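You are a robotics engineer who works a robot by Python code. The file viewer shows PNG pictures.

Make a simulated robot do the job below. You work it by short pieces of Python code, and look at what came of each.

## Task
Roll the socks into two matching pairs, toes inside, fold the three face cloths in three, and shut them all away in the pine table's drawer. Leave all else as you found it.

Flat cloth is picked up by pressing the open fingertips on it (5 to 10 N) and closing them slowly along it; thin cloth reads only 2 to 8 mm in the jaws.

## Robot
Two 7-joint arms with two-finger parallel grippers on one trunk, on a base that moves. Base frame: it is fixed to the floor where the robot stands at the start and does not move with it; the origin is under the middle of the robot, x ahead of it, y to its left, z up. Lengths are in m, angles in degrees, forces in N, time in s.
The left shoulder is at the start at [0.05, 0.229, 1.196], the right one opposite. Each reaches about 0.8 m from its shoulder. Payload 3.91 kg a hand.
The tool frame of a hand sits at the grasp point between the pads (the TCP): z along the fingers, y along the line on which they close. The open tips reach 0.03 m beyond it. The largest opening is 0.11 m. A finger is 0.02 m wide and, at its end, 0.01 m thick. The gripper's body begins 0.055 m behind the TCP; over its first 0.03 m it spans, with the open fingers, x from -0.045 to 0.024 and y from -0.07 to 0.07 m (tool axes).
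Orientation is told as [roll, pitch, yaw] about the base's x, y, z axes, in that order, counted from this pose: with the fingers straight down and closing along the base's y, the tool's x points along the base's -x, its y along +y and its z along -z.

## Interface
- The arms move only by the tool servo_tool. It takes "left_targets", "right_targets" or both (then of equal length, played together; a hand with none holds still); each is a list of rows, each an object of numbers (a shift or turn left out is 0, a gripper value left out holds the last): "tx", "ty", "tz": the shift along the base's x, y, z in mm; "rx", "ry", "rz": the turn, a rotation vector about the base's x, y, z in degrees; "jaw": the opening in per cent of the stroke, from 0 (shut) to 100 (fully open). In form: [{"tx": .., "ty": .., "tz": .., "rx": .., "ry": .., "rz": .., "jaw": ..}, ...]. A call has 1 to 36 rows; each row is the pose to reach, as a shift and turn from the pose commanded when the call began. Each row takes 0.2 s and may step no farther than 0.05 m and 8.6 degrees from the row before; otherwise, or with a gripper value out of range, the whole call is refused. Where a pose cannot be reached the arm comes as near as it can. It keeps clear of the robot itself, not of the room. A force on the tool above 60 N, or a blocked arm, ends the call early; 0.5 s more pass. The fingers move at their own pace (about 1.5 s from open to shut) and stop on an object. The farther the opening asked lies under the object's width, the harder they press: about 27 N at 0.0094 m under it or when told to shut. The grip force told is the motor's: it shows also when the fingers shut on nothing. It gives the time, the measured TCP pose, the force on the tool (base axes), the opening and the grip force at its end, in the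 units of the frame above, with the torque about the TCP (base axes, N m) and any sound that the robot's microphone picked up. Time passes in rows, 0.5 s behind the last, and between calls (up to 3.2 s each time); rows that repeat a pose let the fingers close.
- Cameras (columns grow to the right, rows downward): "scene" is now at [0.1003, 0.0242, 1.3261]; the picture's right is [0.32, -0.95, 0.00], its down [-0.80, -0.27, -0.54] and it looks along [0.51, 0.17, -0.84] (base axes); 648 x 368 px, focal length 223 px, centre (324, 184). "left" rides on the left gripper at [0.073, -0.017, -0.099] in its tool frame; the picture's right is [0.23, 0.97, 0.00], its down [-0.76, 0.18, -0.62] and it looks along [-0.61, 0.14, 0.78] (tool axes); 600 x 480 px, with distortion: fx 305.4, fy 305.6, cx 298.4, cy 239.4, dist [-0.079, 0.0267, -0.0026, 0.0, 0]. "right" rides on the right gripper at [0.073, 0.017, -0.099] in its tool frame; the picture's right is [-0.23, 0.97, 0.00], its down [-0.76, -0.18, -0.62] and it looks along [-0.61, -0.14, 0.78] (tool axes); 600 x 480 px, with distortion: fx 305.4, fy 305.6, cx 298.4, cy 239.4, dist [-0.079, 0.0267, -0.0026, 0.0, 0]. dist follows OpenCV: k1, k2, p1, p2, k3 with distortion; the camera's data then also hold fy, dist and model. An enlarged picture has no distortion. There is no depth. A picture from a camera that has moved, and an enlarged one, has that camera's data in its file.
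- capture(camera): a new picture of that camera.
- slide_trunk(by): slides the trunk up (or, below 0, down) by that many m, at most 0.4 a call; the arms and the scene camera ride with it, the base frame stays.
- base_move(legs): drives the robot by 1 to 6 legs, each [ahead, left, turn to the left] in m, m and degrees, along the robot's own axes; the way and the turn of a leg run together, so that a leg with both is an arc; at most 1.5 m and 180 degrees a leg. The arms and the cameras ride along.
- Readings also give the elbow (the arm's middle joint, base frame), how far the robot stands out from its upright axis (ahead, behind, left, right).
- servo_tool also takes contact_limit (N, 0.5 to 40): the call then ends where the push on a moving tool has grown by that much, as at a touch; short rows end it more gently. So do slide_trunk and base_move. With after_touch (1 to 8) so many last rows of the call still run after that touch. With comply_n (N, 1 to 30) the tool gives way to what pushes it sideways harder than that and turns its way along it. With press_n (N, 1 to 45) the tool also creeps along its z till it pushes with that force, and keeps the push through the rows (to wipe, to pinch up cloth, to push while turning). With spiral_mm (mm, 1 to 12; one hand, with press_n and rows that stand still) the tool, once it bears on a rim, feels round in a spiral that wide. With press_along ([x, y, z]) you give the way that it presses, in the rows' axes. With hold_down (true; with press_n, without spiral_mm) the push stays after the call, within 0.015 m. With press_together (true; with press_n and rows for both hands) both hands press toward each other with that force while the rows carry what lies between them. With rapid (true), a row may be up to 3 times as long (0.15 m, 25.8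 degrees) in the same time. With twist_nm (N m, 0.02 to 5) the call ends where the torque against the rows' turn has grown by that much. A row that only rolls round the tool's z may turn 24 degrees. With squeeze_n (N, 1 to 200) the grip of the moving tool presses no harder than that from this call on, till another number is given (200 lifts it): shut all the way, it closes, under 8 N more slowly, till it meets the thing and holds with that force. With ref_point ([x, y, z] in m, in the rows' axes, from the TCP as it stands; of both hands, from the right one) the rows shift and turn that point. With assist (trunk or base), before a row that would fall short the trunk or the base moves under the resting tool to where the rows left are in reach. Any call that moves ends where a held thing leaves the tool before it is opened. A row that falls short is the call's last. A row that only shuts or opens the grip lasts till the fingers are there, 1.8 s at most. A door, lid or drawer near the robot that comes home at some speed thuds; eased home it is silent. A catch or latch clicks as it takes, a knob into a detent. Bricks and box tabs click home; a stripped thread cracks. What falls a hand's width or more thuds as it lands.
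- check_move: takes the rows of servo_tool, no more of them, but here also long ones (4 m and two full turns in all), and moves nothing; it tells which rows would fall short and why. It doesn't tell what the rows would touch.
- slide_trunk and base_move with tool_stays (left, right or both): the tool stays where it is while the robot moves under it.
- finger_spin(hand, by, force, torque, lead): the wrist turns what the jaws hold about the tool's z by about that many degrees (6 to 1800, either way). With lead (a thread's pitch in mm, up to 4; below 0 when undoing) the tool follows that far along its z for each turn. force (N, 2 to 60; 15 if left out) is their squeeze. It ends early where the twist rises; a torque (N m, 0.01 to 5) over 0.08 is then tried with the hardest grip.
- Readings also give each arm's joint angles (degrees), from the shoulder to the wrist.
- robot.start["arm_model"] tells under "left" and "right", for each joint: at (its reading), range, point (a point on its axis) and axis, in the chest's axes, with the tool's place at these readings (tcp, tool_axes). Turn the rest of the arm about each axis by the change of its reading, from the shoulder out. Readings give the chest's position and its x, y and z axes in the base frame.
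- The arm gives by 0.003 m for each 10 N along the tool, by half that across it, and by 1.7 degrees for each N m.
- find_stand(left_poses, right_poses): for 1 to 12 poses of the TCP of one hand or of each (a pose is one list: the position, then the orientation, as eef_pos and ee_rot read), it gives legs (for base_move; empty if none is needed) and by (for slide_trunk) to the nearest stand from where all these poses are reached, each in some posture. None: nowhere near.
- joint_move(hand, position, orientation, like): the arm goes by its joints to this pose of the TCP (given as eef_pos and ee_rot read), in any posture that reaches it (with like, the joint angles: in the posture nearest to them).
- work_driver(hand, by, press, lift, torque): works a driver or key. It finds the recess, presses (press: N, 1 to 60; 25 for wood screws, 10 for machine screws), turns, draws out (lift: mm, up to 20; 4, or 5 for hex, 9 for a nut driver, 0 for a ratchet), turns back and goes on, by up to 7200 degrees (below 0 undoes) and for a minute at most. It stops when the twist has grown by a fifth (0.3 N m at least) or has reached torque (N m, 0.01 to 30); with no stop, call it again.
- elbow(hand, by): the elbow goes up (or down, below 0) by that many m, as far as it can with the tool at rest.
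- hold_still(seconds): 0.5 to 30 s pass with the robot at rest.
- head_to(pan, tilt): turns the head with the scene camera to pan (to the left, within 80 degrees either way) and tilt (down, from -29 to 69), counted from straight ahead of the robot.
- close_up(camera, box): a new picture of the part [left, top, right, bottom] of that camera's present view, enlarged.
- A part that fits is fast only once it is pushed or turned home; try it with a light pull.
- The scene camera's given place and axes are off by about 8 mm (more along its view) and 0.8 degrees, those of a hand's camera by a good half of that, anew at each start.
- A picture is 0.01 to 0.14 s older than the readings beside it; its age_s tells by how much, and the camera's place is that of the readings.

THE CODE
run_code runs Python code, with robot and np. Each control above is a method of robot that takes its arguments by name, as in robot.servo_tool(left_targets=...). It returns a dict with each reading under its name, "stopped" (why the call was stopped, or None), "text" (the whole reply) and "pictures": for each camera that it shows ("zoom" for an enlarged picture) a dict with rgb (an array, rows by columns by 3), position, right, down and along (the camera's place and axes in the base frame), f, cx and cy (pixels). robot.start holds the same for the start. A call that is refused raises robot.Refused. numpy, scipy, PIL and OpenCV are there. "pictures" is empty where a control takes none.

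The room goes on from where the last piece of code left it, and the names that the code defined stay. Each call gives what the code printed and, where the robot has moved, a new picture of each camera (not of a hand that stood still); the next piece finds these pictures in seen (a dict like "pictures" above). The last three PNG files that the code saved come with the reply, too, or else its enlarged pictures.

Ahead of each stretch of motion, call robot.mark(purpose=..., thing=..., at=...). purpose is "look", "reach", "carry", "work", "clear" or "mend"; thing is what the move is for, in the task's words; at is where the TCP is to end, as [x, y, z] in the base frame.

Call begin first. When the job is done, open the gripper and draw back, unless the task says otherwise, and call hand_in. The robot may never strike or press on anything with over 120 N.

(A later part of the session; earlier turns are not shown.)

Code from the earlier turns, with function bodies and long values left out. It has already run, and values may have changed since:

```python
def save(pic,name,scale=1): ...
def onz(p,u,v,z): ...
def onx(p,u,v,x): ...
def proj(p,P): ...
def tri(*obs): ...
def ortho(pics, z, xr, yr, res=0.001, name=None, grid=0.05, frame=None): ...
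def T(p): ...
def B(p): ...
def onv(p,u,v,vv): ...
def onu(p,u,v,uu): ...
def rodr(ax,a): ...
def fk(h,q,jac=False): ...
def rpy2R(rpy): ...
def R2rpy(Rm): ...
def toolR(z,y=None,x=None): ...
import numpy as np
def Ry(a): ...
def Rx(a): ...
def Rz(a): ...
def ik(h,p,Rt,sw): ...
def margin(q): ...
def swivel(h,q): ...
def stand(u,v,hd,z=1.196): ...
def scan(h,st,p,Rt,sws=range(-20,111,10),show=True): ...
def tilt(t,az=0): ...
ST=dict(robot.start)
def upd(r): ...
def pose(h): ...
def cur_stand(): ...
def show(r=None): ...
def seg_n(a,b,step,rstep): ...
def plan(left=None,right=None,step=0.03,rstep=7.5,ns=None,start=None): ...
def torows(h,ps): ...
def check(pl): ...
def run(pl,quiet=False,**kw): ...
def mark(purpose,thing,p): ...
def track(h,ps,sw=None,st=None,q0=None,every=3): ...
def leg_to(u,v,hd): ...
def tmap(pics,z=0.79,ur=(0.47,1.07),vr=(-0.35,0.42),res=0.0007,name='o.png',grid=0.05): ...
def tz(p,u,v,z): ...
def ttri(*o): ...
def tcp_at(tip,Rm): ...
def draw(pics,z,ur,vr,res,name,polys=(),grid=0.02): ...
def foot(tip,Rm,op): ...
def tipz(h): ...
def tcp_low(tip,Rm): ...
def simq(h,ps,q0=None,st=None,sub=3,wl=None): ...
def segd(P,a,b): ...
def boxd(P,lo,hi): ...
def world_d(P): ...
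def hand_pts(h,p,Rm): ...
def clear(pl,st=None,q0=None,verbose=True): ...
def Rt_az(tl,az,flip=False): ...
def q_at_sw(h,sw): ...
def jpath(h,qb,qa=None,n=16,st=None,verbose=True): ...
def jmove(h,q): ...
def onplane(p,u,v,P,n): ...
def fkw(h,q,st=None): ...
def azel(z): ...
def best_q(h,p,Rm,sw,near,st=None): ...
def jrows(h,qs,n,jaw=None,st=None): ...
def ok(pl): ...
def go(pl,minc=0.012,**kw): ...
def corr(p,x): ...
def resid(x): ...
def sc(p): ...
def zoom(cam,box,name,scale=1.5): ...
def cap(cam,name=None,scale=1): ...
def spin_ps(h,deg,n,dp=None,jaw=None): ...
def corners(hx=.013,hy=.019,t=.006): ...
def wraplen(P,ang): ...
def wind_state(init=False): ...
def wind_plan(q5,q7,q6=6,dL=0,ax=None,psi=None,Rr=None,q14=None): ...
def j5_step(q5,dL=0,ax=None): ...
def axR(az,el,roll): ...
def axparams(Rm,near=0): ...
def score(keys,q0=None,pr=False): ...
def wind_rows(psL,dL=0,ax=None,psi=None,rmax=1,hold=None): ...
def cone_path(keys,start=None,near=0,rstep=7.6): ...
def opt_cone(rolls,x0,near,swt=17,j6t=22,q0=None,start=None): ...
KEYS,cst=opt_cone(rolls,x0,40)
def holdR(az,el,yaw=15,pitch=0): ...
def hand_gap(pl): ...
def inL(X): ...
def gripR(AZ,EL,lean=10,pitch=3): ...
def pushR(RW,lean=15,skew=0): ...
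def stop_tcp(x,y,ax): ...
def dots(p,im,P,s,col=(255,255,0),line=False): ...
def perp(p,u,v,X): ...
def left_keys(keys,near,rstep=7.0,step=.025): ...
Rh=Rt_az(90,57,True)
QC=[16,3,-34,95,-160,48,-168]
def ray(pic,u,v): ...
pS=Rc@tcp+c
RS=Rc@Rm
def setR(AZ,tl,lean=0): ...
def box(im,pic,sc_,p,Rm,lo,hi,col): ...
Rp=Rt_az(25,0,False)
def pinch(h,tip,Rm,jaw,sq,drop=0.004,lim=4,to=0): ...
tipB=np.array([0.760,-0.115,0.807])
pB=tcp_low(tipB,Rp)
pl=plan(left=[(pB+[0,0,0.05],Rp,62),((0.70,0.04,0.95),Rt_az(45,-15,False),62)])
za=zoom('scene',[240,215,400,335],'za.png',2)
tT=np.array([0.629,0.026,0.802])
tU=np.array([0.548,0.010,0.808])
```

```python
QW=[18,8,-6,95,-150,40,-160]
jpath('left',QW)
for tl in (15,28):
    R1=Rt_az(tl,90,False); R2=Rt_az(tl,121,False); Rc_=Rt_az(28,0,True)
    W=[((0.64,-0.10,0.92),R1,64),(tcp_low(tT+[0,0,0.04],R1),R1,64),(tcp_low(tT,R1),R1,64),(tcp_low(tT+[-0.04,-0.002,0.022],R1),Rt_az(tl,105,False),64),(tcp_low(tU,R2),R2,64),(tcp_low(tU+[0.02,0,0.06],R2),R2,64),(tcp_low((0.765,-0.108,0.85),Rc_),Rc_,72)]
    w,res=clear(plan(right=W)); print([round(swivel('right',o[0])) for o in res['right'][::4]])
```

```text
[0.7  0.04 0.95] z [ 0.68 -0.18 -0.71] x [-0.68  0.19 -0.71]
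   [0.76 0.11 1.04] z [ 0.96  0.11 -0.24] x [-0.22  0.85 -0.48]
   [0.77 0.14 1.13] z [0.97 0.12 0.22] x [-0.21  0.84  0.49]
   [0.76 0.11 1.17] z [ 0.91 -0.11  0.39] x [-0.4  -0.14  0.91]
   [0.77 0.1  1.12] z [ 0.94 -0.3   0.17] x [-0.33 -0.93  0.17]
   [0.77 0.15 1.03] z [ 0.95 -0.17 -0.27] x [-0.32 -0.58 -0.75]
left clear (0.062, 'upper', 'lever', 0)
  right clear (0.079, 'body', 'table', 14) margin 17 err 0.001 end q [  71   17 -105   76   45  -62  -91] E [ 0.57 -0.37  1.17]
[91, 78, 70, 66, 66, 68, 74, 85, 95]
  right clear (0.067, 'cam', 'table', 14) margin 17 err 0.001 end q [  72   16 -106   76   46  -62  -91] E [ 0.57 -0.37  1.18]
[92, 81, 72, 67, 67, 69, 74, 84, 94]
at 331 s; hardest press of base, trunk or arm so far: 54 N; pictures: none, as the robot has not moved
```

```python
mark('clear','red socks',(0.77,0.15,1.03))
r=jmove('left',QW)
R1=Rt_az(18,90,False); R2=Rt_az(18,121,False)
pl=plan(right=[((0.64,-0.10,0.93),R1,64),(tcp_low(tT+[0,0,0.04],R1),R1,64)])
mark('reach','red socks',tcp_low(tT,R1))
r=go(pl)
pr=cap('right'); draw([pr],0.805,(0.52,0.72),(-0.10,0.12),0.0003,'o.png',foot(tT,R1,0.0704))
```

```text
left p [0.7709 0.1497 1.0325] z [ 0.95 -0.17 -0.28] x [-0.32 -0.58 -0.75] open 0.0678 grip 0.1 F [-0.3 -2.  -1. ] q [  18   11   -9   95 -150   38 -156] E [0.304 0.179 0.994] sw 15
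right p [ 0.6398 -0.3297  0.9694] z [ 0.54  0.2  -0.82] x [ 0.34 -0.94  0.  ] open 0.0655 grip 0.0 F [-0.8  1.2 -0.6] q [ 52  75 -82 129  31 -53 -28] E [ 0.41  -0.623  1.217] sw 95
t 335.1 chest [ 0.191  -0.1305  1.2767] hd [0.2177, -0.0772, 25.6] out [0.66, 0.3, 0.34, 0.59]
  > hardest press of base, trunk or arm so far: 54 N
  > stops so far: 1
  right clear (0.118, 'body', 'table', 12) margin 17 err 0.001 end q [ 55   8 -81  73  61 -66 -16] E [ 0.54 -0.32  1.1 ]
13 rows; every row is in reach
left p [0.7709 0.1494 1.033 ] z [ 0.95 -0.17 -0.27] x [-0.32 -0.59 -0.74] open 0.0678 grip 0.1 F [-0.3 -2.1 -1. ] q [  18   11   -9   95 -150   38 -156] E [0.305 0.178 0.994] sw 15
right p [0.6291 0.0166 0.8733] z [-0.    0.31 -0.95] x [-0.   -0.95 -0.31] open 0.0685 grip 0.0 F [-0.4  0.6 -0.5] q [ 55   8 -82  73  61 -65 -16] E [ 0.536 -0.325  1.102] sw 66
t 338.1 chest [ 0.1909 -0.1304  1.2767] hd [0.2177, -0.0772, 25.6] out [0.66, 0.3, 0.34, 0.32]
  > right joints allow a turn about the tool's z of: [210.0, -160.0]
  > hardest press of base, trunk or arm so far: 54 N
  > stops so far: 1
at 338 s; hardest press of base, trunk or arm so far: 54 N; pictures: scene, right, left, o.png
```

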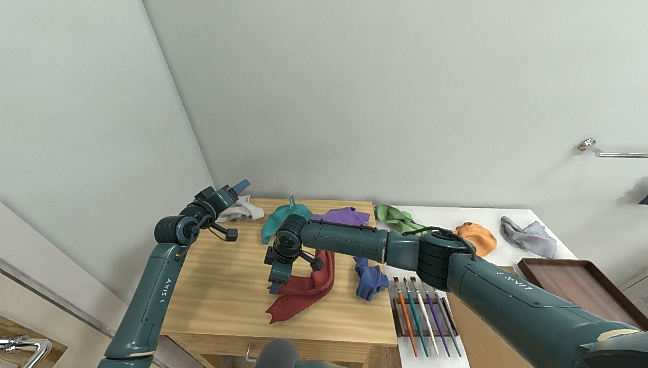

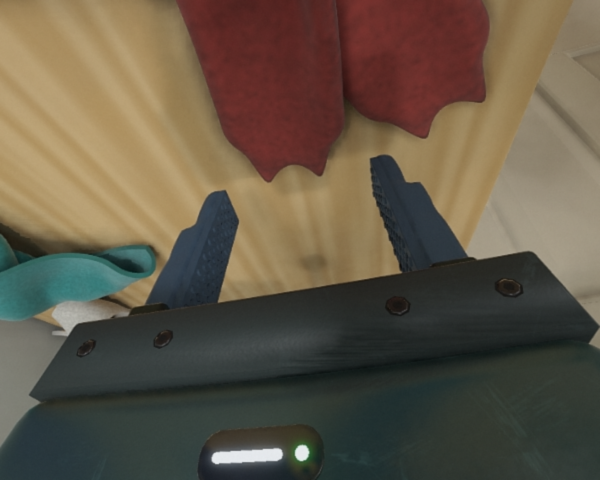

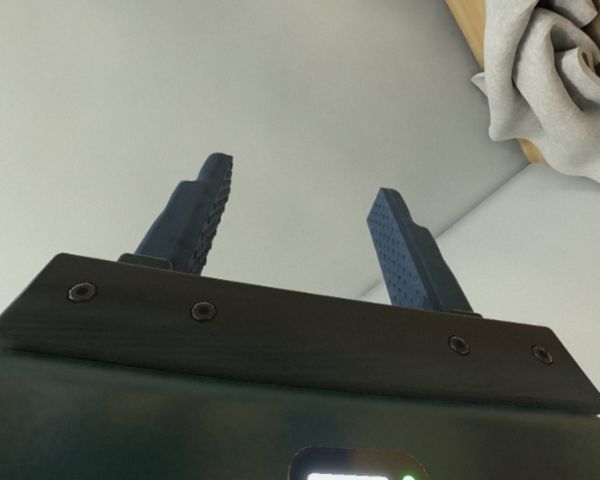

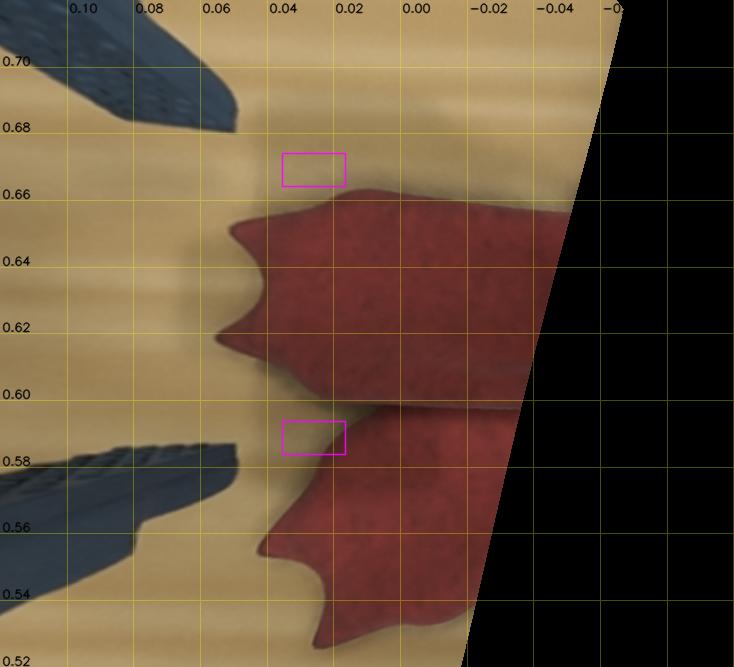

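```python
tT=np.array([0.633,0.033,0.804]); tU=np.array([0.551,0.017,0.809])
r=pinch('right',tT,R1,60,8,to=9)
mark('carry','red socks',tcp_low(tU,R2))
pl=plan(right=[(tcp_low(tT+[-0.012,0.001,0.016],R1),Rt_az(18,95,False),9),(tcp_low(tT+[-0.05,-0.004,0.020],R1),Rt_az(18,110,False),9),(tcp_low(tU+[0,0,0.002],R2),R2,9),(tcp_low(tU+[0,0,0.003],R2),R2,52)],step=.012,ns=[0,0,0,4])
r=go(pl,quiet=True)
Rc_=Rt_az(28,0,True); tC=np.array([0.765,-0.106,0.803])
pl=plan(right=[(tcp_low(tU+[0.015,0,0.05],R2),R2,60),(tcp_low(tC+[-0.004,0,0.05],Rc_),Rc_,72)])
mark('reach','red socks',tcp_low(tC,Rc_))
r=go(pl)
pr=cap('right'); draw([pr],0.805,(0.66,0.84),(-0.20,-0.01),0.00025,'o.png',foot(tC,Rc_,0.0792))
za=zoom('scene',[240,215,400,335],'za.png',2)
```

```text
touch True 0.8043
left p [0.7709 0.1495 1.0329] z [ 0.95 -0.17 -0.27] x [-0.32 -0.59 -0.74] open 0.0678 grip 0.1 F [-0.3 -1.9 -1. ] q [  18   11   -9   95 -150   38 -156] E [0.305 0.179 0.994] sw 15
right p [0.6332 0.0235 0.8365] z [ 0.    0.31 -0.95] x [-0.   -0.95 -0.31] open 0.01 grip 0.3 F [-0.4  0.6 -0.4] q [ 53   4 -82  64  61 -61 -21] E [ 0.526 -0.306  1.091] sw 65
t 345.4 chest [ 0.1909 -0.1304  1.2767] hd [0.2177, -0.0772, 25.6] out [0.66, 0.3, 0.34, 0.3]
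  > left_mean force: [0.21, -1.89, -0.98]
  > right_mean force: [-0.61, 0.64, -0.35]
  > right joints allow a turn about the tool's z of: [210.0, -150.0]
  > hardest press of base, trunk or arm so far: 54 N
  > stops so far: 1
  right clear (0.087, 'body', 'table', 9) margin 28 err 0.000 end q [ 53   8 -88  77  67 -66 -43] E [ 0.53 -0.33  1.09]
13 rows; every row is in reach
  right clear (0.111, 'body', 'table', 11) margin 32 err 0.001 end q [  71   17 -105   77   45  -63  -91] E [ 0.57 -0.37  1.17]
12 rows; every row is in reach
left p [0.7708 0.1495 1.0329] z [ 0.95 -0.17 -0.27] x [-0.32 -0.59 -0.74] open 0.0678 grip 0.0 F [-0.3 -2.  -1. ] q [  18   11   -9   95 -150   38 -156] E [0.305 0.179 0.994] sw 15
right p [ 0.7476 -0.1066  0.8835] z [ 0.47 -0.   -0.88] x [0.88 0.   0.47] open 0.08 grip 0.2 F [-0.6  0.5 -1.1] q [  71   17 -105   77   45  -63  -91] E [ 0.572 -0.368  1.173] sw 94
t 356.6 chest [ 0.1909 -0.1304  1.2766] hd [0.2177, -0.0772, 25.6] out [0.66, 0.3, 0.34, 0.37]
  > right joints allow a turn about the tool's z of: [320.0, -100.0]
  > hardest press of base, trunk or arm so far: 54 N
  > stops so far: 1
at 357 s; hardest press of base, trunk or arm so far: 54 N; pictures: scene, right, o.png, za.png
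```

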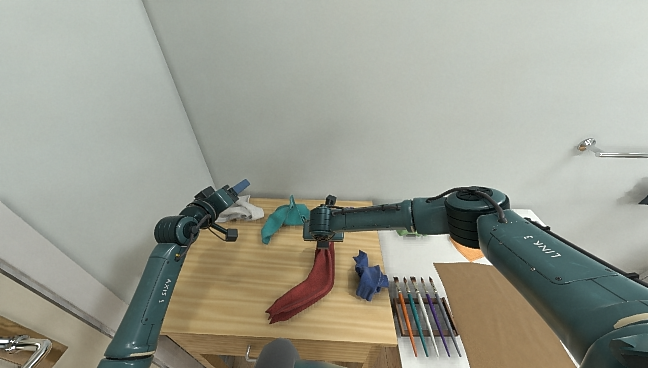

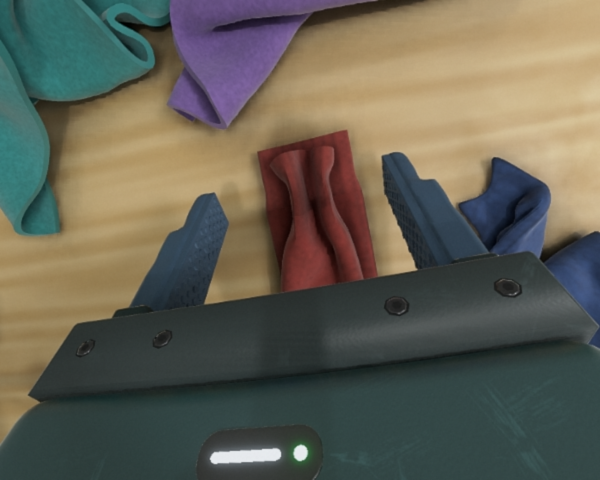

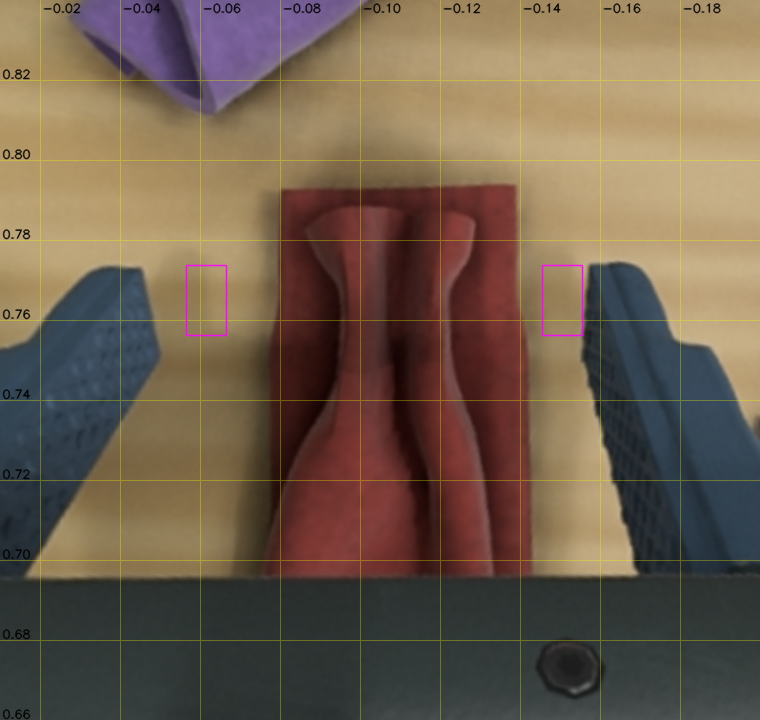

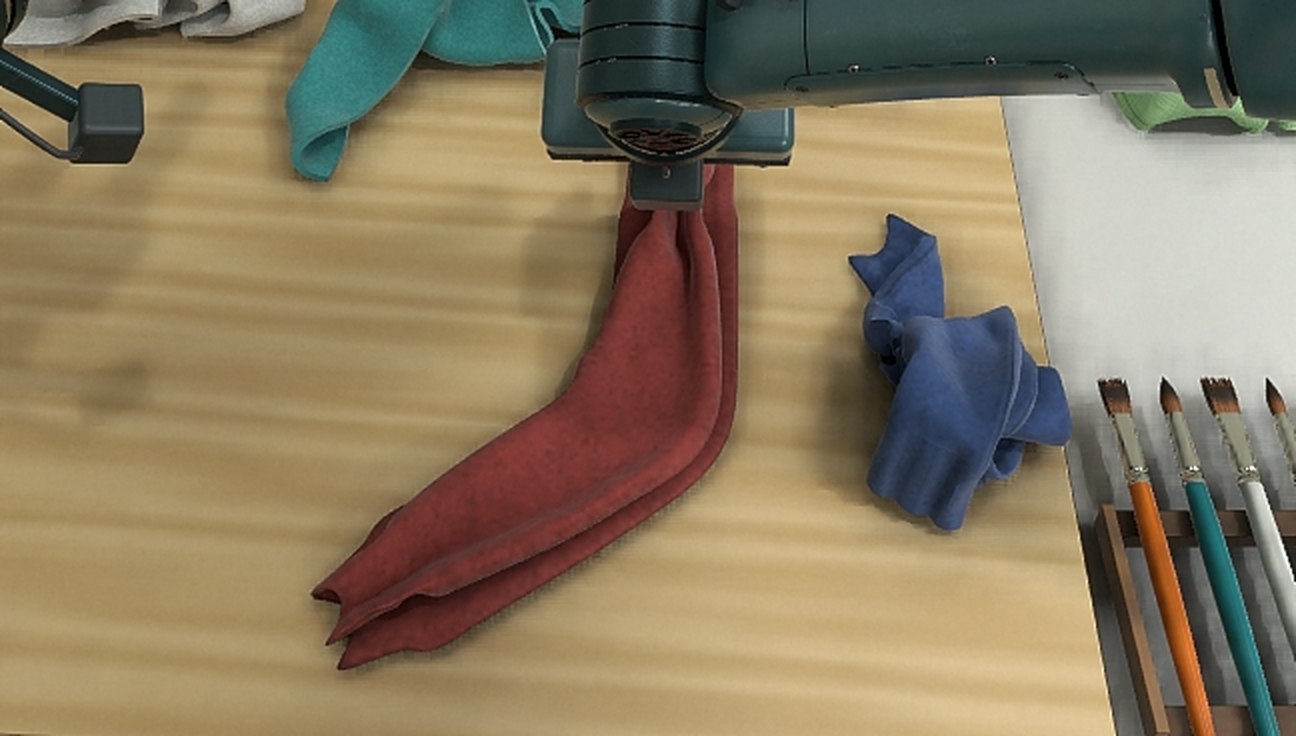

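```python
tC=np.array([0.766,-0.1095,0.804])
r=pinch('right',tC,Rc_,70,16)
p,_=pose('right')
for W in ([((0.735,-0.115,0.93),Rt_az(58,8,True)),((0.72,-0.13,1.06),Rt_az(92,30,True))],[((0.735,-0.115,0.93),Rt_az(60,15,True)),((0.72,-0.13,1.06),Rt_az(90,42,True))]):
    plR=plan(right=[(p+[0,0,0.02],Rc_,0)]+W+[((0.80,-0.165,1.215),Rh)]); w,res=clear(plR); print([round(swivel('right',o[0])) for o in res['right'][::3]],[round(o[0][4]) for o in res['right'][::3]])
```

```text
touch True 0.8022
left p [0.7708 0.1495 1.0329] z [ 0.95 -0.17 -0.27] x [-0.32 -0.59 -0.74] open 0.0678 grip 0.1 F [-0.2 -1.9 -0.8] q [  18   11   -9   95 -150   38 -156] E [0.304 0.179 0.995] sw 15
right p [ 0.7517 -0.11    0.8344] z [ 0.46  0.   -0.89] x [0.89 0.   0.46] open 0.0075 grip 16.2 F [-0.7  1.  -0.1] q [  66   14 -107   68   43  -56  -92] E [ 0.564 -0.353  1.15 ] sw 96
t 363.1 chest [ 0.1909 -0.1302  1.2775] hd [0.2177, -0.0772, 25.6] out [0.66, 0.3, 0.34, 0.35]
  > left_mean force: [0.4, -1.95, -0.88]
  > right_mean force: [-0.9, 0.68, -0.3]
  > right joints allow a turn about the tool's z of: [310.0, -100.0]
  > hardest press of base, trunk or arm so far: 54 N
  > stops so far: 1
  right clear (0.081, 'body', 'table', 0) margin 27 err 0.001 end q [  94   55 -107  100  -97  -14    7] E [ 0.51 -0.55  1.29]
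[96, 97, 99, 103, 107, 107] [44, 19, -3, -27, -43, -55]
  right clear (0.081, 'body', 'table', 0) margin 32 err 0.001 end q [  90   56 -101  100 -102  -11    9] E [ 0.51 -0.55  1.27]
[96, 97, 99, 102, 103, 101] [44, 16, -10, -34, -53, -63]
at 363 s; hardest press of base, trunk or arm so far: 54 N; pictures: scene, right
```

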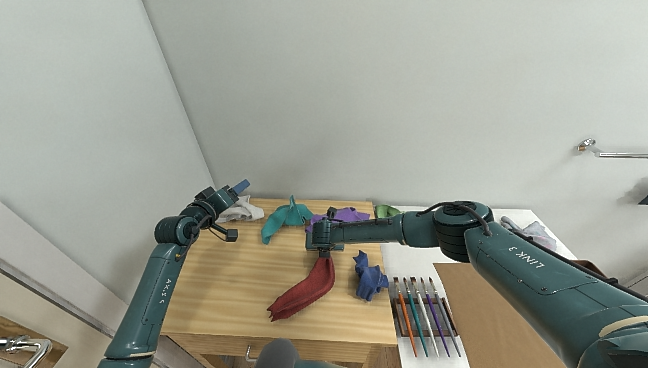

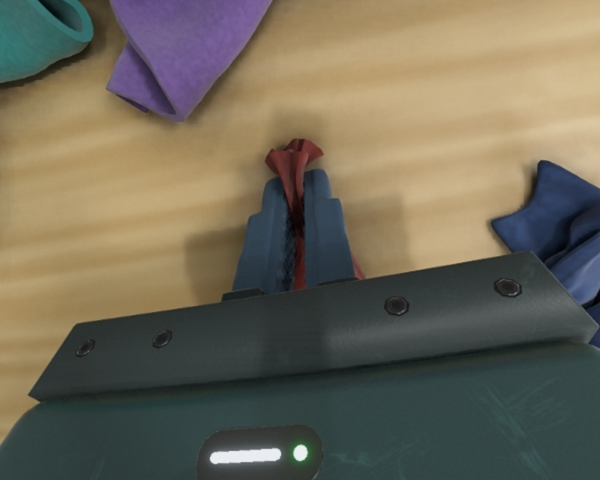

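```python
pHr=np.array((0.795,-0.16,1.222))
tail=[((0.735,-0.124,1.19),Rh),((0.742,-0.082,1.25),Rt_az(90,54,True)),((0.71,-0.14,1.21),Rt_az(90,52,True)),((0.705,-0.088,1.2),holdR(-35,22,22)),((0.728,-0.138,1.114),holdR(-28,22,24))]
for W in ([((0.735,-0.115,0.93),Rt_az(60,15,True)),((0.72,-0.13,1.06),Rt_az(90,42,True))],
          [((0.735,-0.115,0.93),Rt_az(60,20,True)),((0.72,-0.13,1.06),Rt_az(100,50,True))],
          [((0.735,-0.115,0.93),Rt_az(55,25,True)),((0.72,-0.13,1.06),Rt_az(85,57,True))]):
    plR=plan(right=[(p+[0,0,0.02],Rc_,0)]+W+[(pHr,Rh)]+tail); w,res=clear(plR); print([round(swivel('right',o[0])) for o in res['right'][::3]],[round(o[0][4]) for o in res['right'][::3]])
```

```text
right clear (0.081, 'body', 'table', 0) margin 21 err 0.001 end q [ 46  46 -51  93 -48  41 -92] E [ 0.49 -0.52  1.13]
[96, 97, 99, 102, 103, 102, 94, 99, 106, 104, 97, 72, 66] [44, 16, -10, -34, -53, -57, -98, -55, -30, -39, -66, -61, -48]
  right clear (0.081, 'body', 'table', 0) margin 10 err 0.001 end q [ 104   42 -137   93 -133  -41   20] E [ 0.55 -0.5   1.32]
[96, 97, 98, 99, 101, 102, 100, 98, 105, 109, 106, 101, 119] [44, 20, -5, -34, -68, -76, -77, -75, -48, -35, -49, -106, -126]
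  right clear (0.081, 'body', 'table', 0) margin 21 err 0.001 end q [ 48  47 -55  93 -45  40 -95] E [ 0.49 -0.53  1.14]
[96, 98, 99, 96, 86, 85, 81, 96, 103, 101, 94, 75, 69] [44, 19, -6, -34, -68, -65, -62, -51, -27, -37, -59, -56, -45]
at 363 s; hardest press of base, trunk or arm so far: 54 N; pictures: none, as the robot has not moved
```

```python
plR=plan(right=[(p+[0,0,0.02],Rc_,0),((0.735,-0.115,0.93),Rt_az(55,25,True)),((0.735,-0.13,1.06),Rt_az(85,57,True)),(pHr,Rh),(pHr,Rh)],ns=[0,0,0,0,5])['right']; n=len(plR)
c,Rc=cur_stand(); tcp,Rm,_=fk('left',np.array(QC,float)); pC=Rc@tcp+c; RC=Rc@Rm; print(pC,axparams(RC,0))
plL=plan(left=[(None,None,62),(pC,RC,62)],ns=[n-14,14])['left']
pl={'left':plL,'right':plR}; print(n,len(plL)); w,res=clear(pl); hand_gap(pl); print([np.round(o[0]).astype(int).tolist() for o in res['left'][-14::3]])
```

```text
[ 0.7019 -0.0855  0.9521] (np.float64(-32.890586866041524), np.float64(-31.051301358012275), np.float64(21.21182179317452))
23 23
  left clear (0.082, 'upper', 'lever', 0) margin 4 err 0.001 end q [  16    4  -35   95 -160   48 -167] E [0.3  0.13 0.98]
  right clear (0.081, 'body', 'table', 0) margin 35 err 0.002 end q [ 69  55 -72 102 -63   3 -39] E [ 0.5  -0.55  1.21]
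hand gap 0.135 2
[[18, 11, -11, 96, -151, 39, -157], [16, 10, -16, 98, -152, 40, -159], [15, 9, -22, 98, -154, 42, -162], [15, 7, -27, 98, -157, 45, -164], [16, 5, -33, 96, -159, 47, -166]]
at 363 s; hardest press of base, trunk or arm so far: 54 N; pictures: none, as the robot has not moved
```

```python
mark('carry','red socks',pHr)
r=go(pl); robot.hold_still(seconds=1.0)
za=zoom('scene',[285,165,375,255],'za.png',1.5); zl=zoom('left',[150,80,450,320],'zl.png',1.5)
```

```text
left clear (0.082, 'upper', 'lever', 0) margin 4 err 0.001 end q [  16    4  -35   95 -160   48 -167] E [0.3  0.13 0.98]
  right clear (0.081, 'body', 'table', 0) margin 35 err 0.002 end q [ 69  55 -72 102 -63   3 -39] E [ 0.5  -0.55  1.21]
23 rows; every row is in reach
left p [ 0.7018 -0.0857  0.9524] z [ 0.72 -0.47 -0.52] x [-0.6  -0.04 -0.8 ] open 0.0678 grip 0.1 F [-0.3 -1.5 -1.2] q [  24   12  -46   95 -160   44 -152] E [0.325 0.178 1.003] sw 30
right p [ 0.7959 -0.1601  1.2215] z [0.54 0.84 0.  ] x [ 0. -0.  1.] open 0.0061 grip 23.2 F [-1.4  1.8 -1.8] q [ 68  54 -71 102 -64   4 -38] E [ 0.503 -0.553  1.209] sw 80
t 368.2 chest [ 0.1911 -0.1303  1.278 ] hd [0.2177, -0.0772, 25.6] out [0.62, 0.3, 0.35, 0.54]
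  > left joints allow a turn about the tool's z of: [40.0, -50.0]
  > right joints allow a turn about the tool's z of: [350.0, -150.0]
  > hardest press of base, trunk or arm so far: 54 N
  > stops so far: 1
at 370 s; hardest press of base, trunk or arm so far: 54 N; pictures: scene, right, left, za.png, zl.png
```

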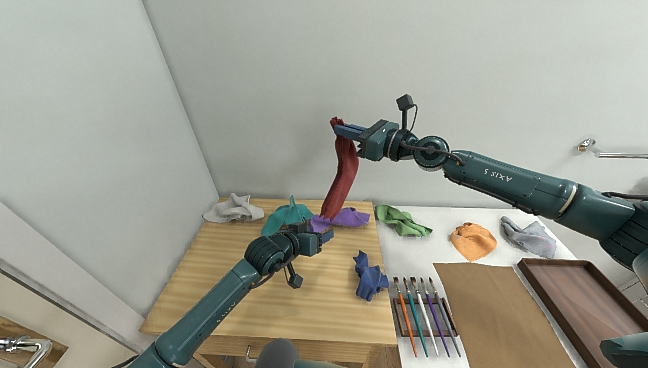

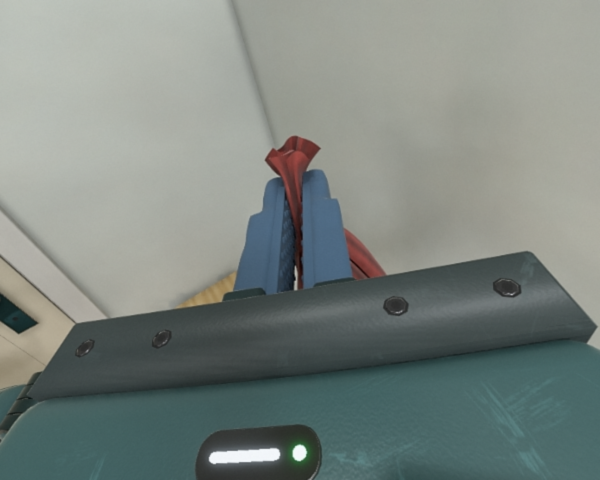

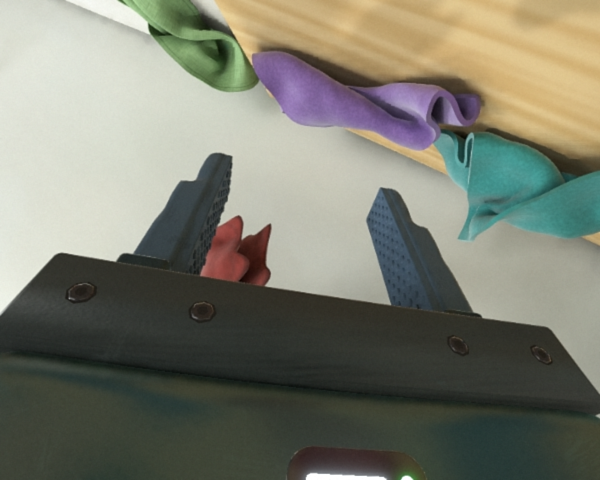

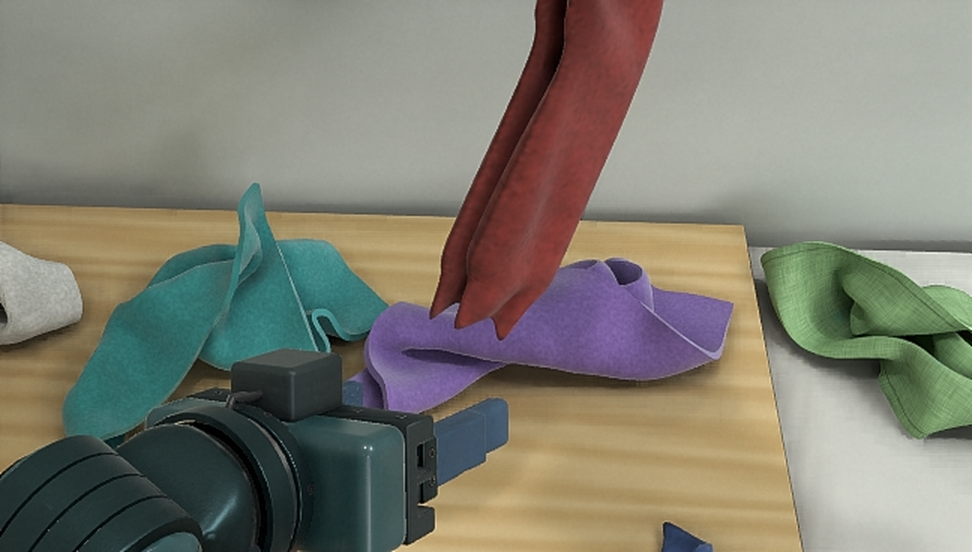

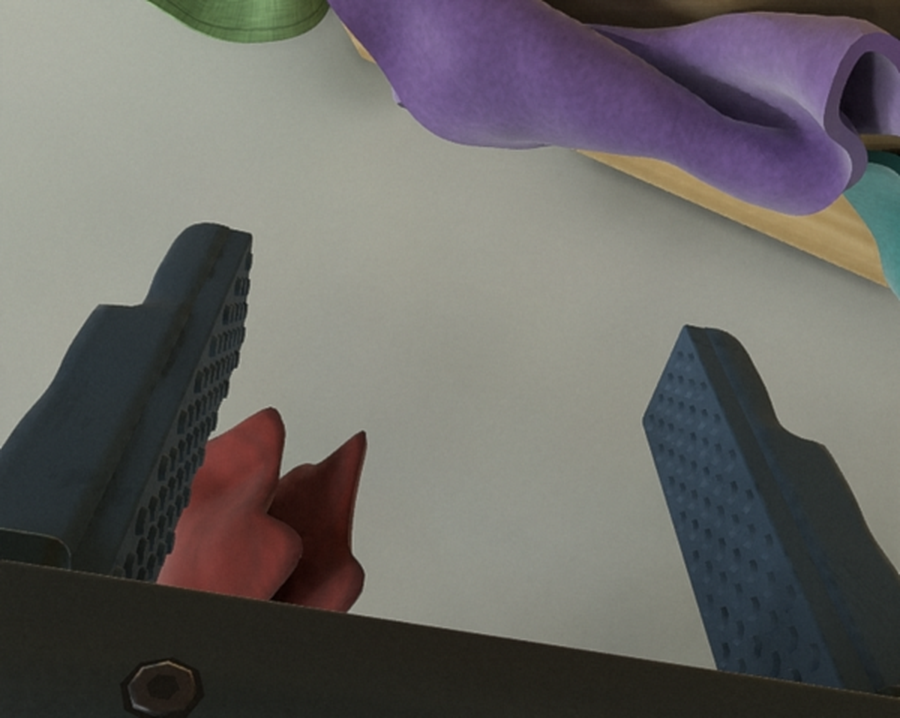

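```python
pL,RmL=pose('left')
for nm,a_,b_ in [('nearIn',(458,327),(295,545)),('nearOut',(500,338),(272,410)),('farIn',(432,318),(358,572))]:
    X,e=ttri((za,a_[0]/1.5,a_[1]/1.5),(zl,b_[0]/1.5,b_[1]/1.5)); print(nm,X,e,np.round(RmL.T@(X-pL),3),np.round(X-pose('right')[0],3))
o,d=ray(zl,363/1.5,433/1.5); o=RmL.T@(T(o)-pL); d=RmL.T@T(d); print([np.round(o+d*t,3).tolist() for t in (0.15,0.165,0.18,0.195)])
```

```text
nearIn [ 0.7326 -0.1098  0.9794] 0.0003 [-0.039 -0.019  0.019] [-0.063  0.05  -0.242]
nearOut [ 0.7429 -0.1301  0.9611] 0.0004 [-0.03  -0.027  0.046] [-0.053  0.03  -0.26 ]
farIn [ 0.7381 -0.0979  0.9788] 0.0001 [-0.042 -0.006  0.018] [-0.058  0.062 -0.243]
[[-0.014, -0.011, 0.022], [-0.023, -0.01, 0.034], [-0.032, -0.009, 0.047], [-0.04, -0.009, 0.059]]
at 370 s; hardest press of base, trunk or arm so far: 54 N; pictures: none, as the robot has not moved
```

```python
pR,_=pose('right')
d1=RmL@np.array([0.014,0.015,-0.001]); d2=RmL@np.array([0.063,0.015,-0.005])
pl=plan(left=[(pL,RmL,60),(pL,RmL,50),(pL,RmL,13),(pL,RmL,13)],right=[(pR+d1,Rh,0),(pR+d2,Rh,0),(pR+d2,Rh,0),(pR+d2,Rh,0)],ns=[3,7,6,1])
mark('carry','red socks',pR+d2)
r=go(pl)
za=zoom('scene',[285,195,365,265],'za.png',1.5); zl=zoom('left',[150,40,450,320],'zl.png',1.5)
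```

```text
left clear (0.082, 'upper', 'lever', 0) margin 4 err 0.000 end q [  24   12  -46   95 -160   44 -152] E [0.33 0.18 1.  ]
  right clear (0.207, 'body', 'back', 0) margin 37 err 0.000 end q [ 64  56 -78 107 -67  -6 -40] E [ 0.49 -0.56  1.2 ]
17 rows; every row is in reach
left p [ 0.7022 -0.0851  0.952 ] z [ 0.72 -0.47 -0.52] x [-0.6  -0.04 -0.8 ] open 0.0158 grip 0.1 F [-0.4 -1.5 -1.4] q [  24   12  -46   95 -160   44 -152] E [0.325 0.178 1.003] sw 30
right p [ 0.7589 -0.1472  1.1691] z [0.55 0.84 0.  ] x [ 0. -0.  1.] open 0.0061 grip 22.9 F [-1.   1.5 -1.6] q [ 65  56 -78 108 -66  -6 -40] E [ 0.494 -0.559  1.2  ] sw 85
t 375.1 chest [ 0.191  -0.1302  1.278 ] hd [0.2177, -0.0772, 25.6] out [0.59, 0.3, 0.35, 0.54]
  > left_mean force: [0.14, -1.55, -1.39]
  > right_mean force: [-1.45, 1.46, -1.63]
  > left joints allow a turn about the tool's z of: [40.0, -50.0]
  > right joints allow a turn about the tool's z of: [360.0, -160.0]
  > hardest press of base, trunk or arm so far: 54 N
  > stops so far: 1
at 375 s; hardest press of base, trunk or arm so far: 54 N; pictures: scene, right, left, za.png, zl.png
```

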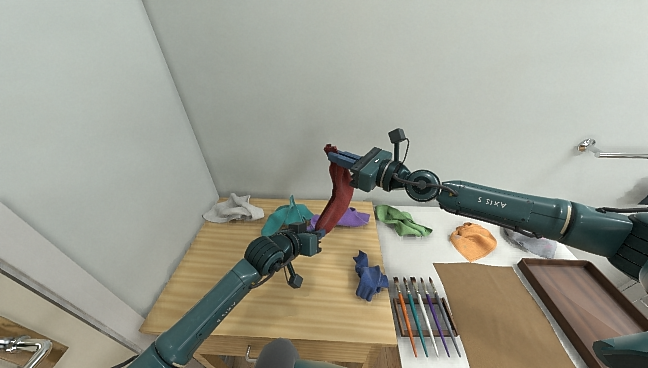

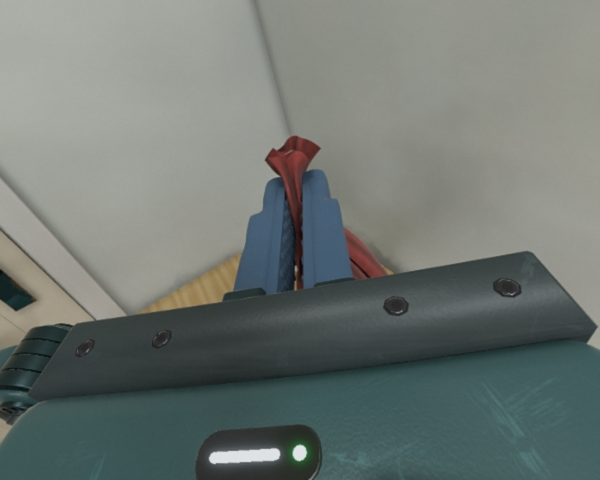

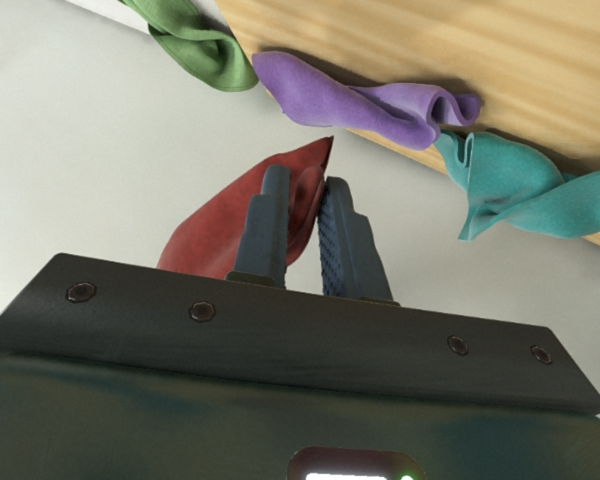

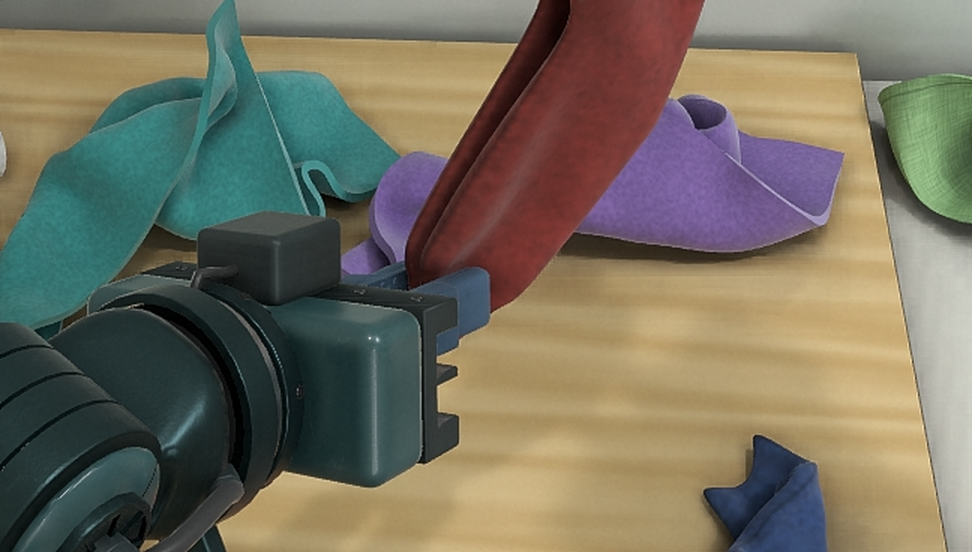

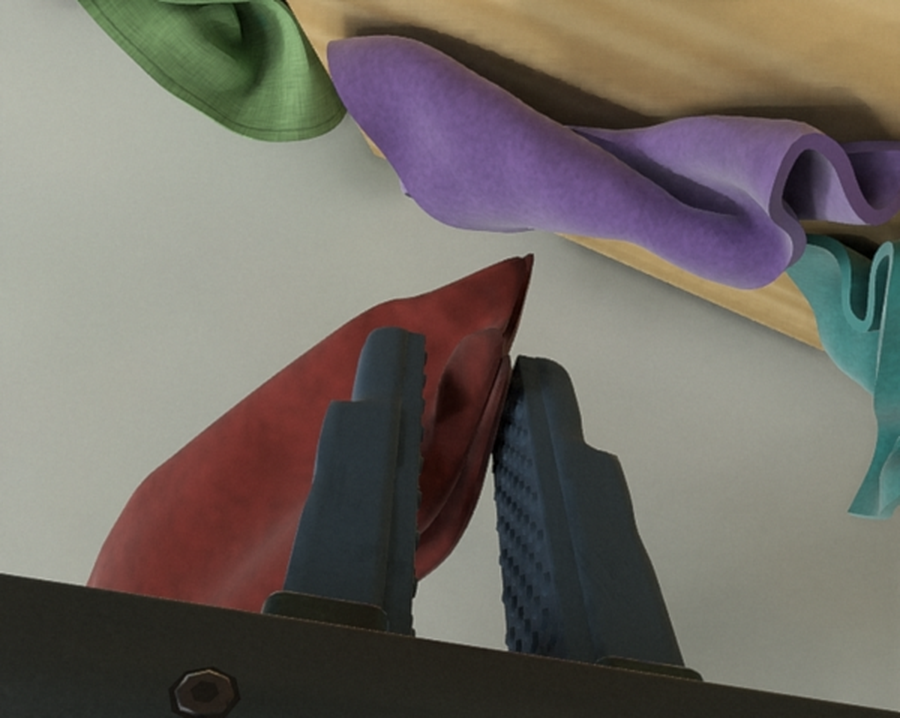

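```python
pL,RmL=pose('left')
for nm,(u,v) in dict(inC=(495,332),inC2=(507,357),outC=(528,258),inEdge=(455,548),inEdge2=(480,490)).items():
    o,d=ray(zl,u/1.5,v/1.5); o=RmL.T@(T(o)-pL); d=RmL.T@T(d)
    print(nm,[np.round(o+d*t,3).tolist() for t in (0.115,0.13,0.145,0.16)])
for uv in ((408,268),(420,275),(512,300),(560,245)):
    print(uv,[np.round(RmL.T@(onplane(za,uv[0]/1.5,uv[1]/1.5,pL+y*RmL[:,1],RmL[:,1])-pL),3).tolist() for y in (0,-0.01)])
print([np.round(proj(za,B(pL+RmL@np.array(x)))[0]*1.5) for x in ((-.01,-.018,.03),(.01,-.018,.03),(-.01,-.008,.03))])
```

```text
inC [[0.028, 0.0, 0.005], [0.022, 0.003, 0.018], [0.016, 0.005, 0.032], [0.01, 0.008, 0.046]]
inC2 [[0.025, 0.003, 0.003], [0.019, 0.006, 0.017], [0.013, 0.008, 0.03], [0.007, 0.011, 0.043]]
outC [[0.039, 0.003, 0.008], [0.034, 0.005, 0.022], [0.029, 0.008, 0.037], [0.025, 0.011, 0.051]]
inEdge [[0.0, 0.001, -0.012], [-0.009, 0.003, -0.001], [-0.019, 0.006, 0.01], [-0.028, 0.008, 0.021]]
inEdge2 [[0.008, 0.003, -0.007], [-0.001, 0.006, 0.005], [-0.009, 0.008, 0.017], [-0.018, 0.011, 0.029]]
(408, 268) [[-0.012, 0.0, -0.005], [-0.016, -0.01, -0.02]]
(420, 275) [[-0.007, -0.0, 0.003], [-0.012, -0.01, -0.013]]
(512, 300) [[0.017, 0.0, 0.071], [0.011, -0.01, 0.053]]
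(560, 245) [[0.003, 0.0, 0.113], [-0.002, -0.01, 0.093]]
[array([500., 258.]), array([501., 313.]), array([476., 255.])]
at 375 s; hardest press of base, trunk or arm so far: 54 N; pictures: none, as the robot has not moved
```

```python
pR,_=pose('right'); p2=pR+RmL@np.array([0.004,0.001,0.0])
mark('reach','red socks',pL)
r=run(plan(left=[(pL,RmL,8),(pL,RmL,0),(pL,RmL,0)],right=[(p2,Rh,0),(p2,Rh,0),(p2,Rh,0)],ns=[2,2,2]),squeeze_n=22,quiet=True)
print(ST['left_gripper'] if 'left_gripper' in ST else [k for k in ST if 'left' in k])
wind_state(True)
psL=plan(left=[(pS,RS,0)],rstep=5,step=.015)['left']
pl=wind_rows(psL,dL=0.012,ax=0.02,psi=0,hold=Rt_az(90,54,True))
mark('work','red socks',pS)
r=go(pl); wind_state()
za=zoom('scene',[280,150,380,250],'za.png',1.5); zl=zoom('left',[100,40,450,320],'zl.png',1.5)
```

```text
['left_eef_pos', 'left_ee_rot', 'left_wrist_force', 'left_torque', 'left_opening', 'left_grasp_force', 'left_joint angles', 'left_elbow', 'trunk travel left (down, up)', "left joints allow a turn about the tool's z of", 'stopped in row 3 (left hand)', 'left_mean force', 'the left upper arm leant on something, up to 58 N', 'the left forearm leant on something, up to 31 N', 'the left forearm leant on something, up to 14 N', 'stopped in row 13 (left hand)']
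wrap 24 deg, L 0.2147, axial -0.041, psi 2, radius 0.225
to wrap 39, radius 0.235
  left clear (0.084, 'upper', 'lever', 0) margin 4 err 0.001 end q [  20    5  -38   82 -157    1 -148] E [0.32 0.14 0.99]
  right clear (0.244, 'body', 'back', 0) margin 33 err 0.000 end q [  99   47 -107  111  -28  -23  -57] E [ 0.54 -0.52  1.31]
9 rows; every row is in reach
left p [ 0.7565 -0.0769  1.0125] z [ 0.89 -0.45  0.06] x [-0.24 -0.59 -0.78] open 0.0036 grip 22.3 F [-1.  -1.9 -1.4] q [  20    4  -37   82 -158    2 -148] E [0.316 0.137 0.991] sw 19
right p [ 0.7526 -0.0875  1.2477] z [ 0.59  0.81 -0.01] x [0. 0. 1.] open 0.0061 grip 23.2 F [-1.   1.8 -1.2] q [ 100   46 -108  111  -27  -23  -58] E [ 0.538 -0.516  1.311] sw 102
t 379.8 chest [ 0.1908 -0.1304  1.278 ] hd [0.2177, -0.0772, 25.6] out [0.6, 0.3, 0.31, 0.51]
  > left joints allow a turn about the tool's z of: [30.0, -130.0]
  > right joints allow a turn about the tool's z of: [360.0, -160.0]
  > hardest press of base, trunk or arm so far: 54 N
  > stops so far: 1
wrap 39 deg, L 0.2260, axial 0.019, psi -0, radius 0.234
at 380 s; hardest press of base, trunk or arm so far: 54 N; pictures: scene, right, left, za.png, zl.png
```

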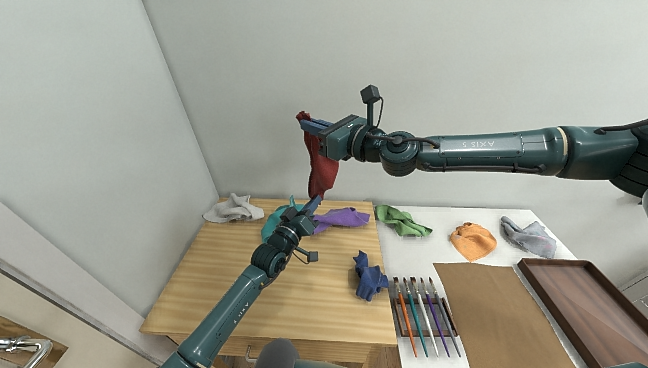

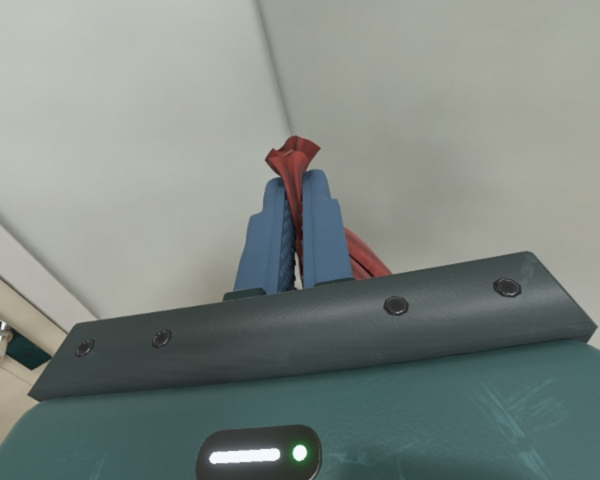

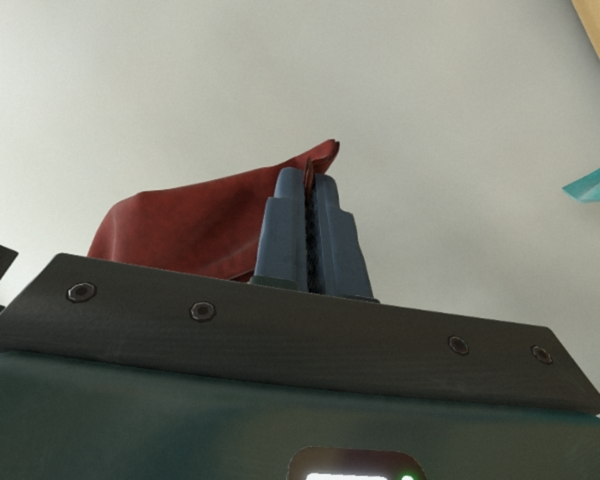

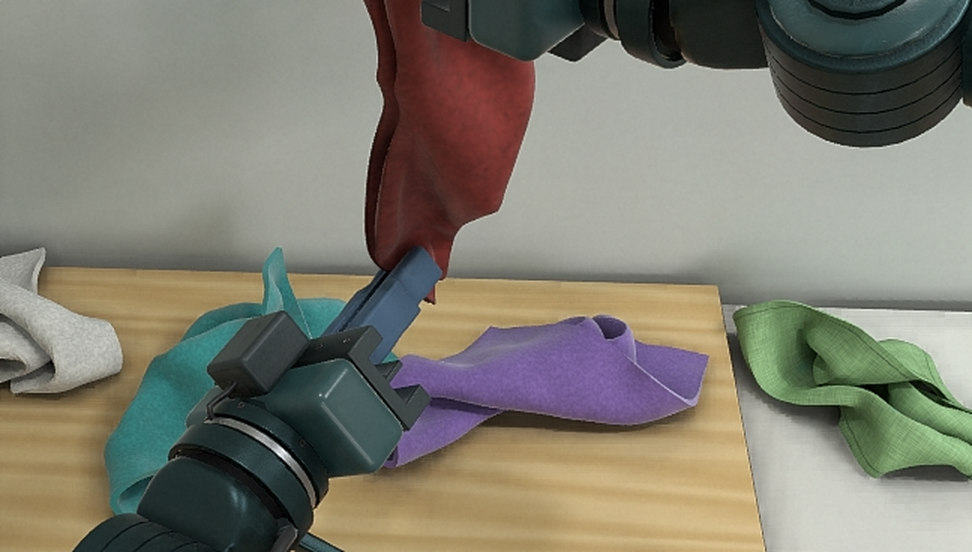

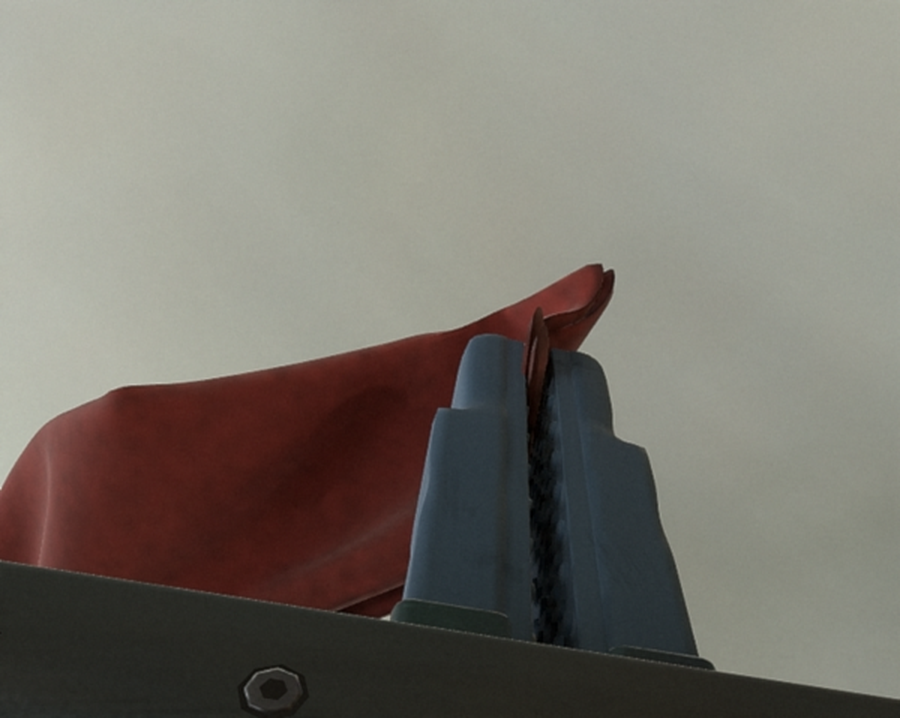

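```python
psL=cone_path(KEYS[:3],near=39)
pl=wind_rows(psL,dL=0.012,ax=0.018,psi=0,hold=Rt_az(90,52,True)); hand_gap(pl)
mark('work','red socks',psL[-1][0])
r=go(pl); wind_state()
za=zoom('scene',[290,160,390,260],'za.png',1.5); zl=zoom('left',[150,20,450,320],'zl.png',1.5)
```

```text
to wrap 160, radius 0.212
hand gap 0.09 13
  left clear (0.09, 'upper', 'lever', 9) margin 10 err 0.001 end q [  23    8  -44   82  -74   17 -103] E [0.33 0.16 1.  ]
  right clear (0.215, 'body', 'back', 2) margin 21 err 0.000 end q [  93   61 -105  123  -34  -23  -60] E [ 0.49 -0.58  1.28]
17 rows; every row is in reach
left p [ 0.7135 -0.1337  1.0055] z [ 0.67 -0.74  0.03] x [-0.27 -0.21  0.94] open 0.0034 grip 22.6 F [-0.8 -1.7 -1.6] q [  22    7  -42   82  -77   19 -103] E [0.322 0.151 0.998] sw 24
right p [ 0.7138 -0.1518  1.2182] z [ 0.61  0.79 -0.  ] x [ 0. -0.  1.] open 0.0061 grip 23.1 F [-1.4  1.7 -2. ] q [  93   61 -106  123  -35  -24  -59] E [ 0.49  -0.576  1.282] sw 98
t 384.4 chest [ 0.1909 -0.1305  1.2795] hd [0.2177, -0.0772, 25.6] out [0.54, 0.3, 0.32, 0.56]
  > left joints allow a turn about the tool's z of: [70.0, -360.0]
  > right joints allow a turn about the tool's z of: [360.0, -140.0]
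  > hardest press of base, trunk or arm so far: 54 N
  > stops so far: 1
wrap 160 deg, L 0.2382, axial 0.018, psi 0, radius 0.212
at 385 s; hardest press of base, trunk or arm so far: 54 N; pictures: scene, right, left, za.png, zl.png
```

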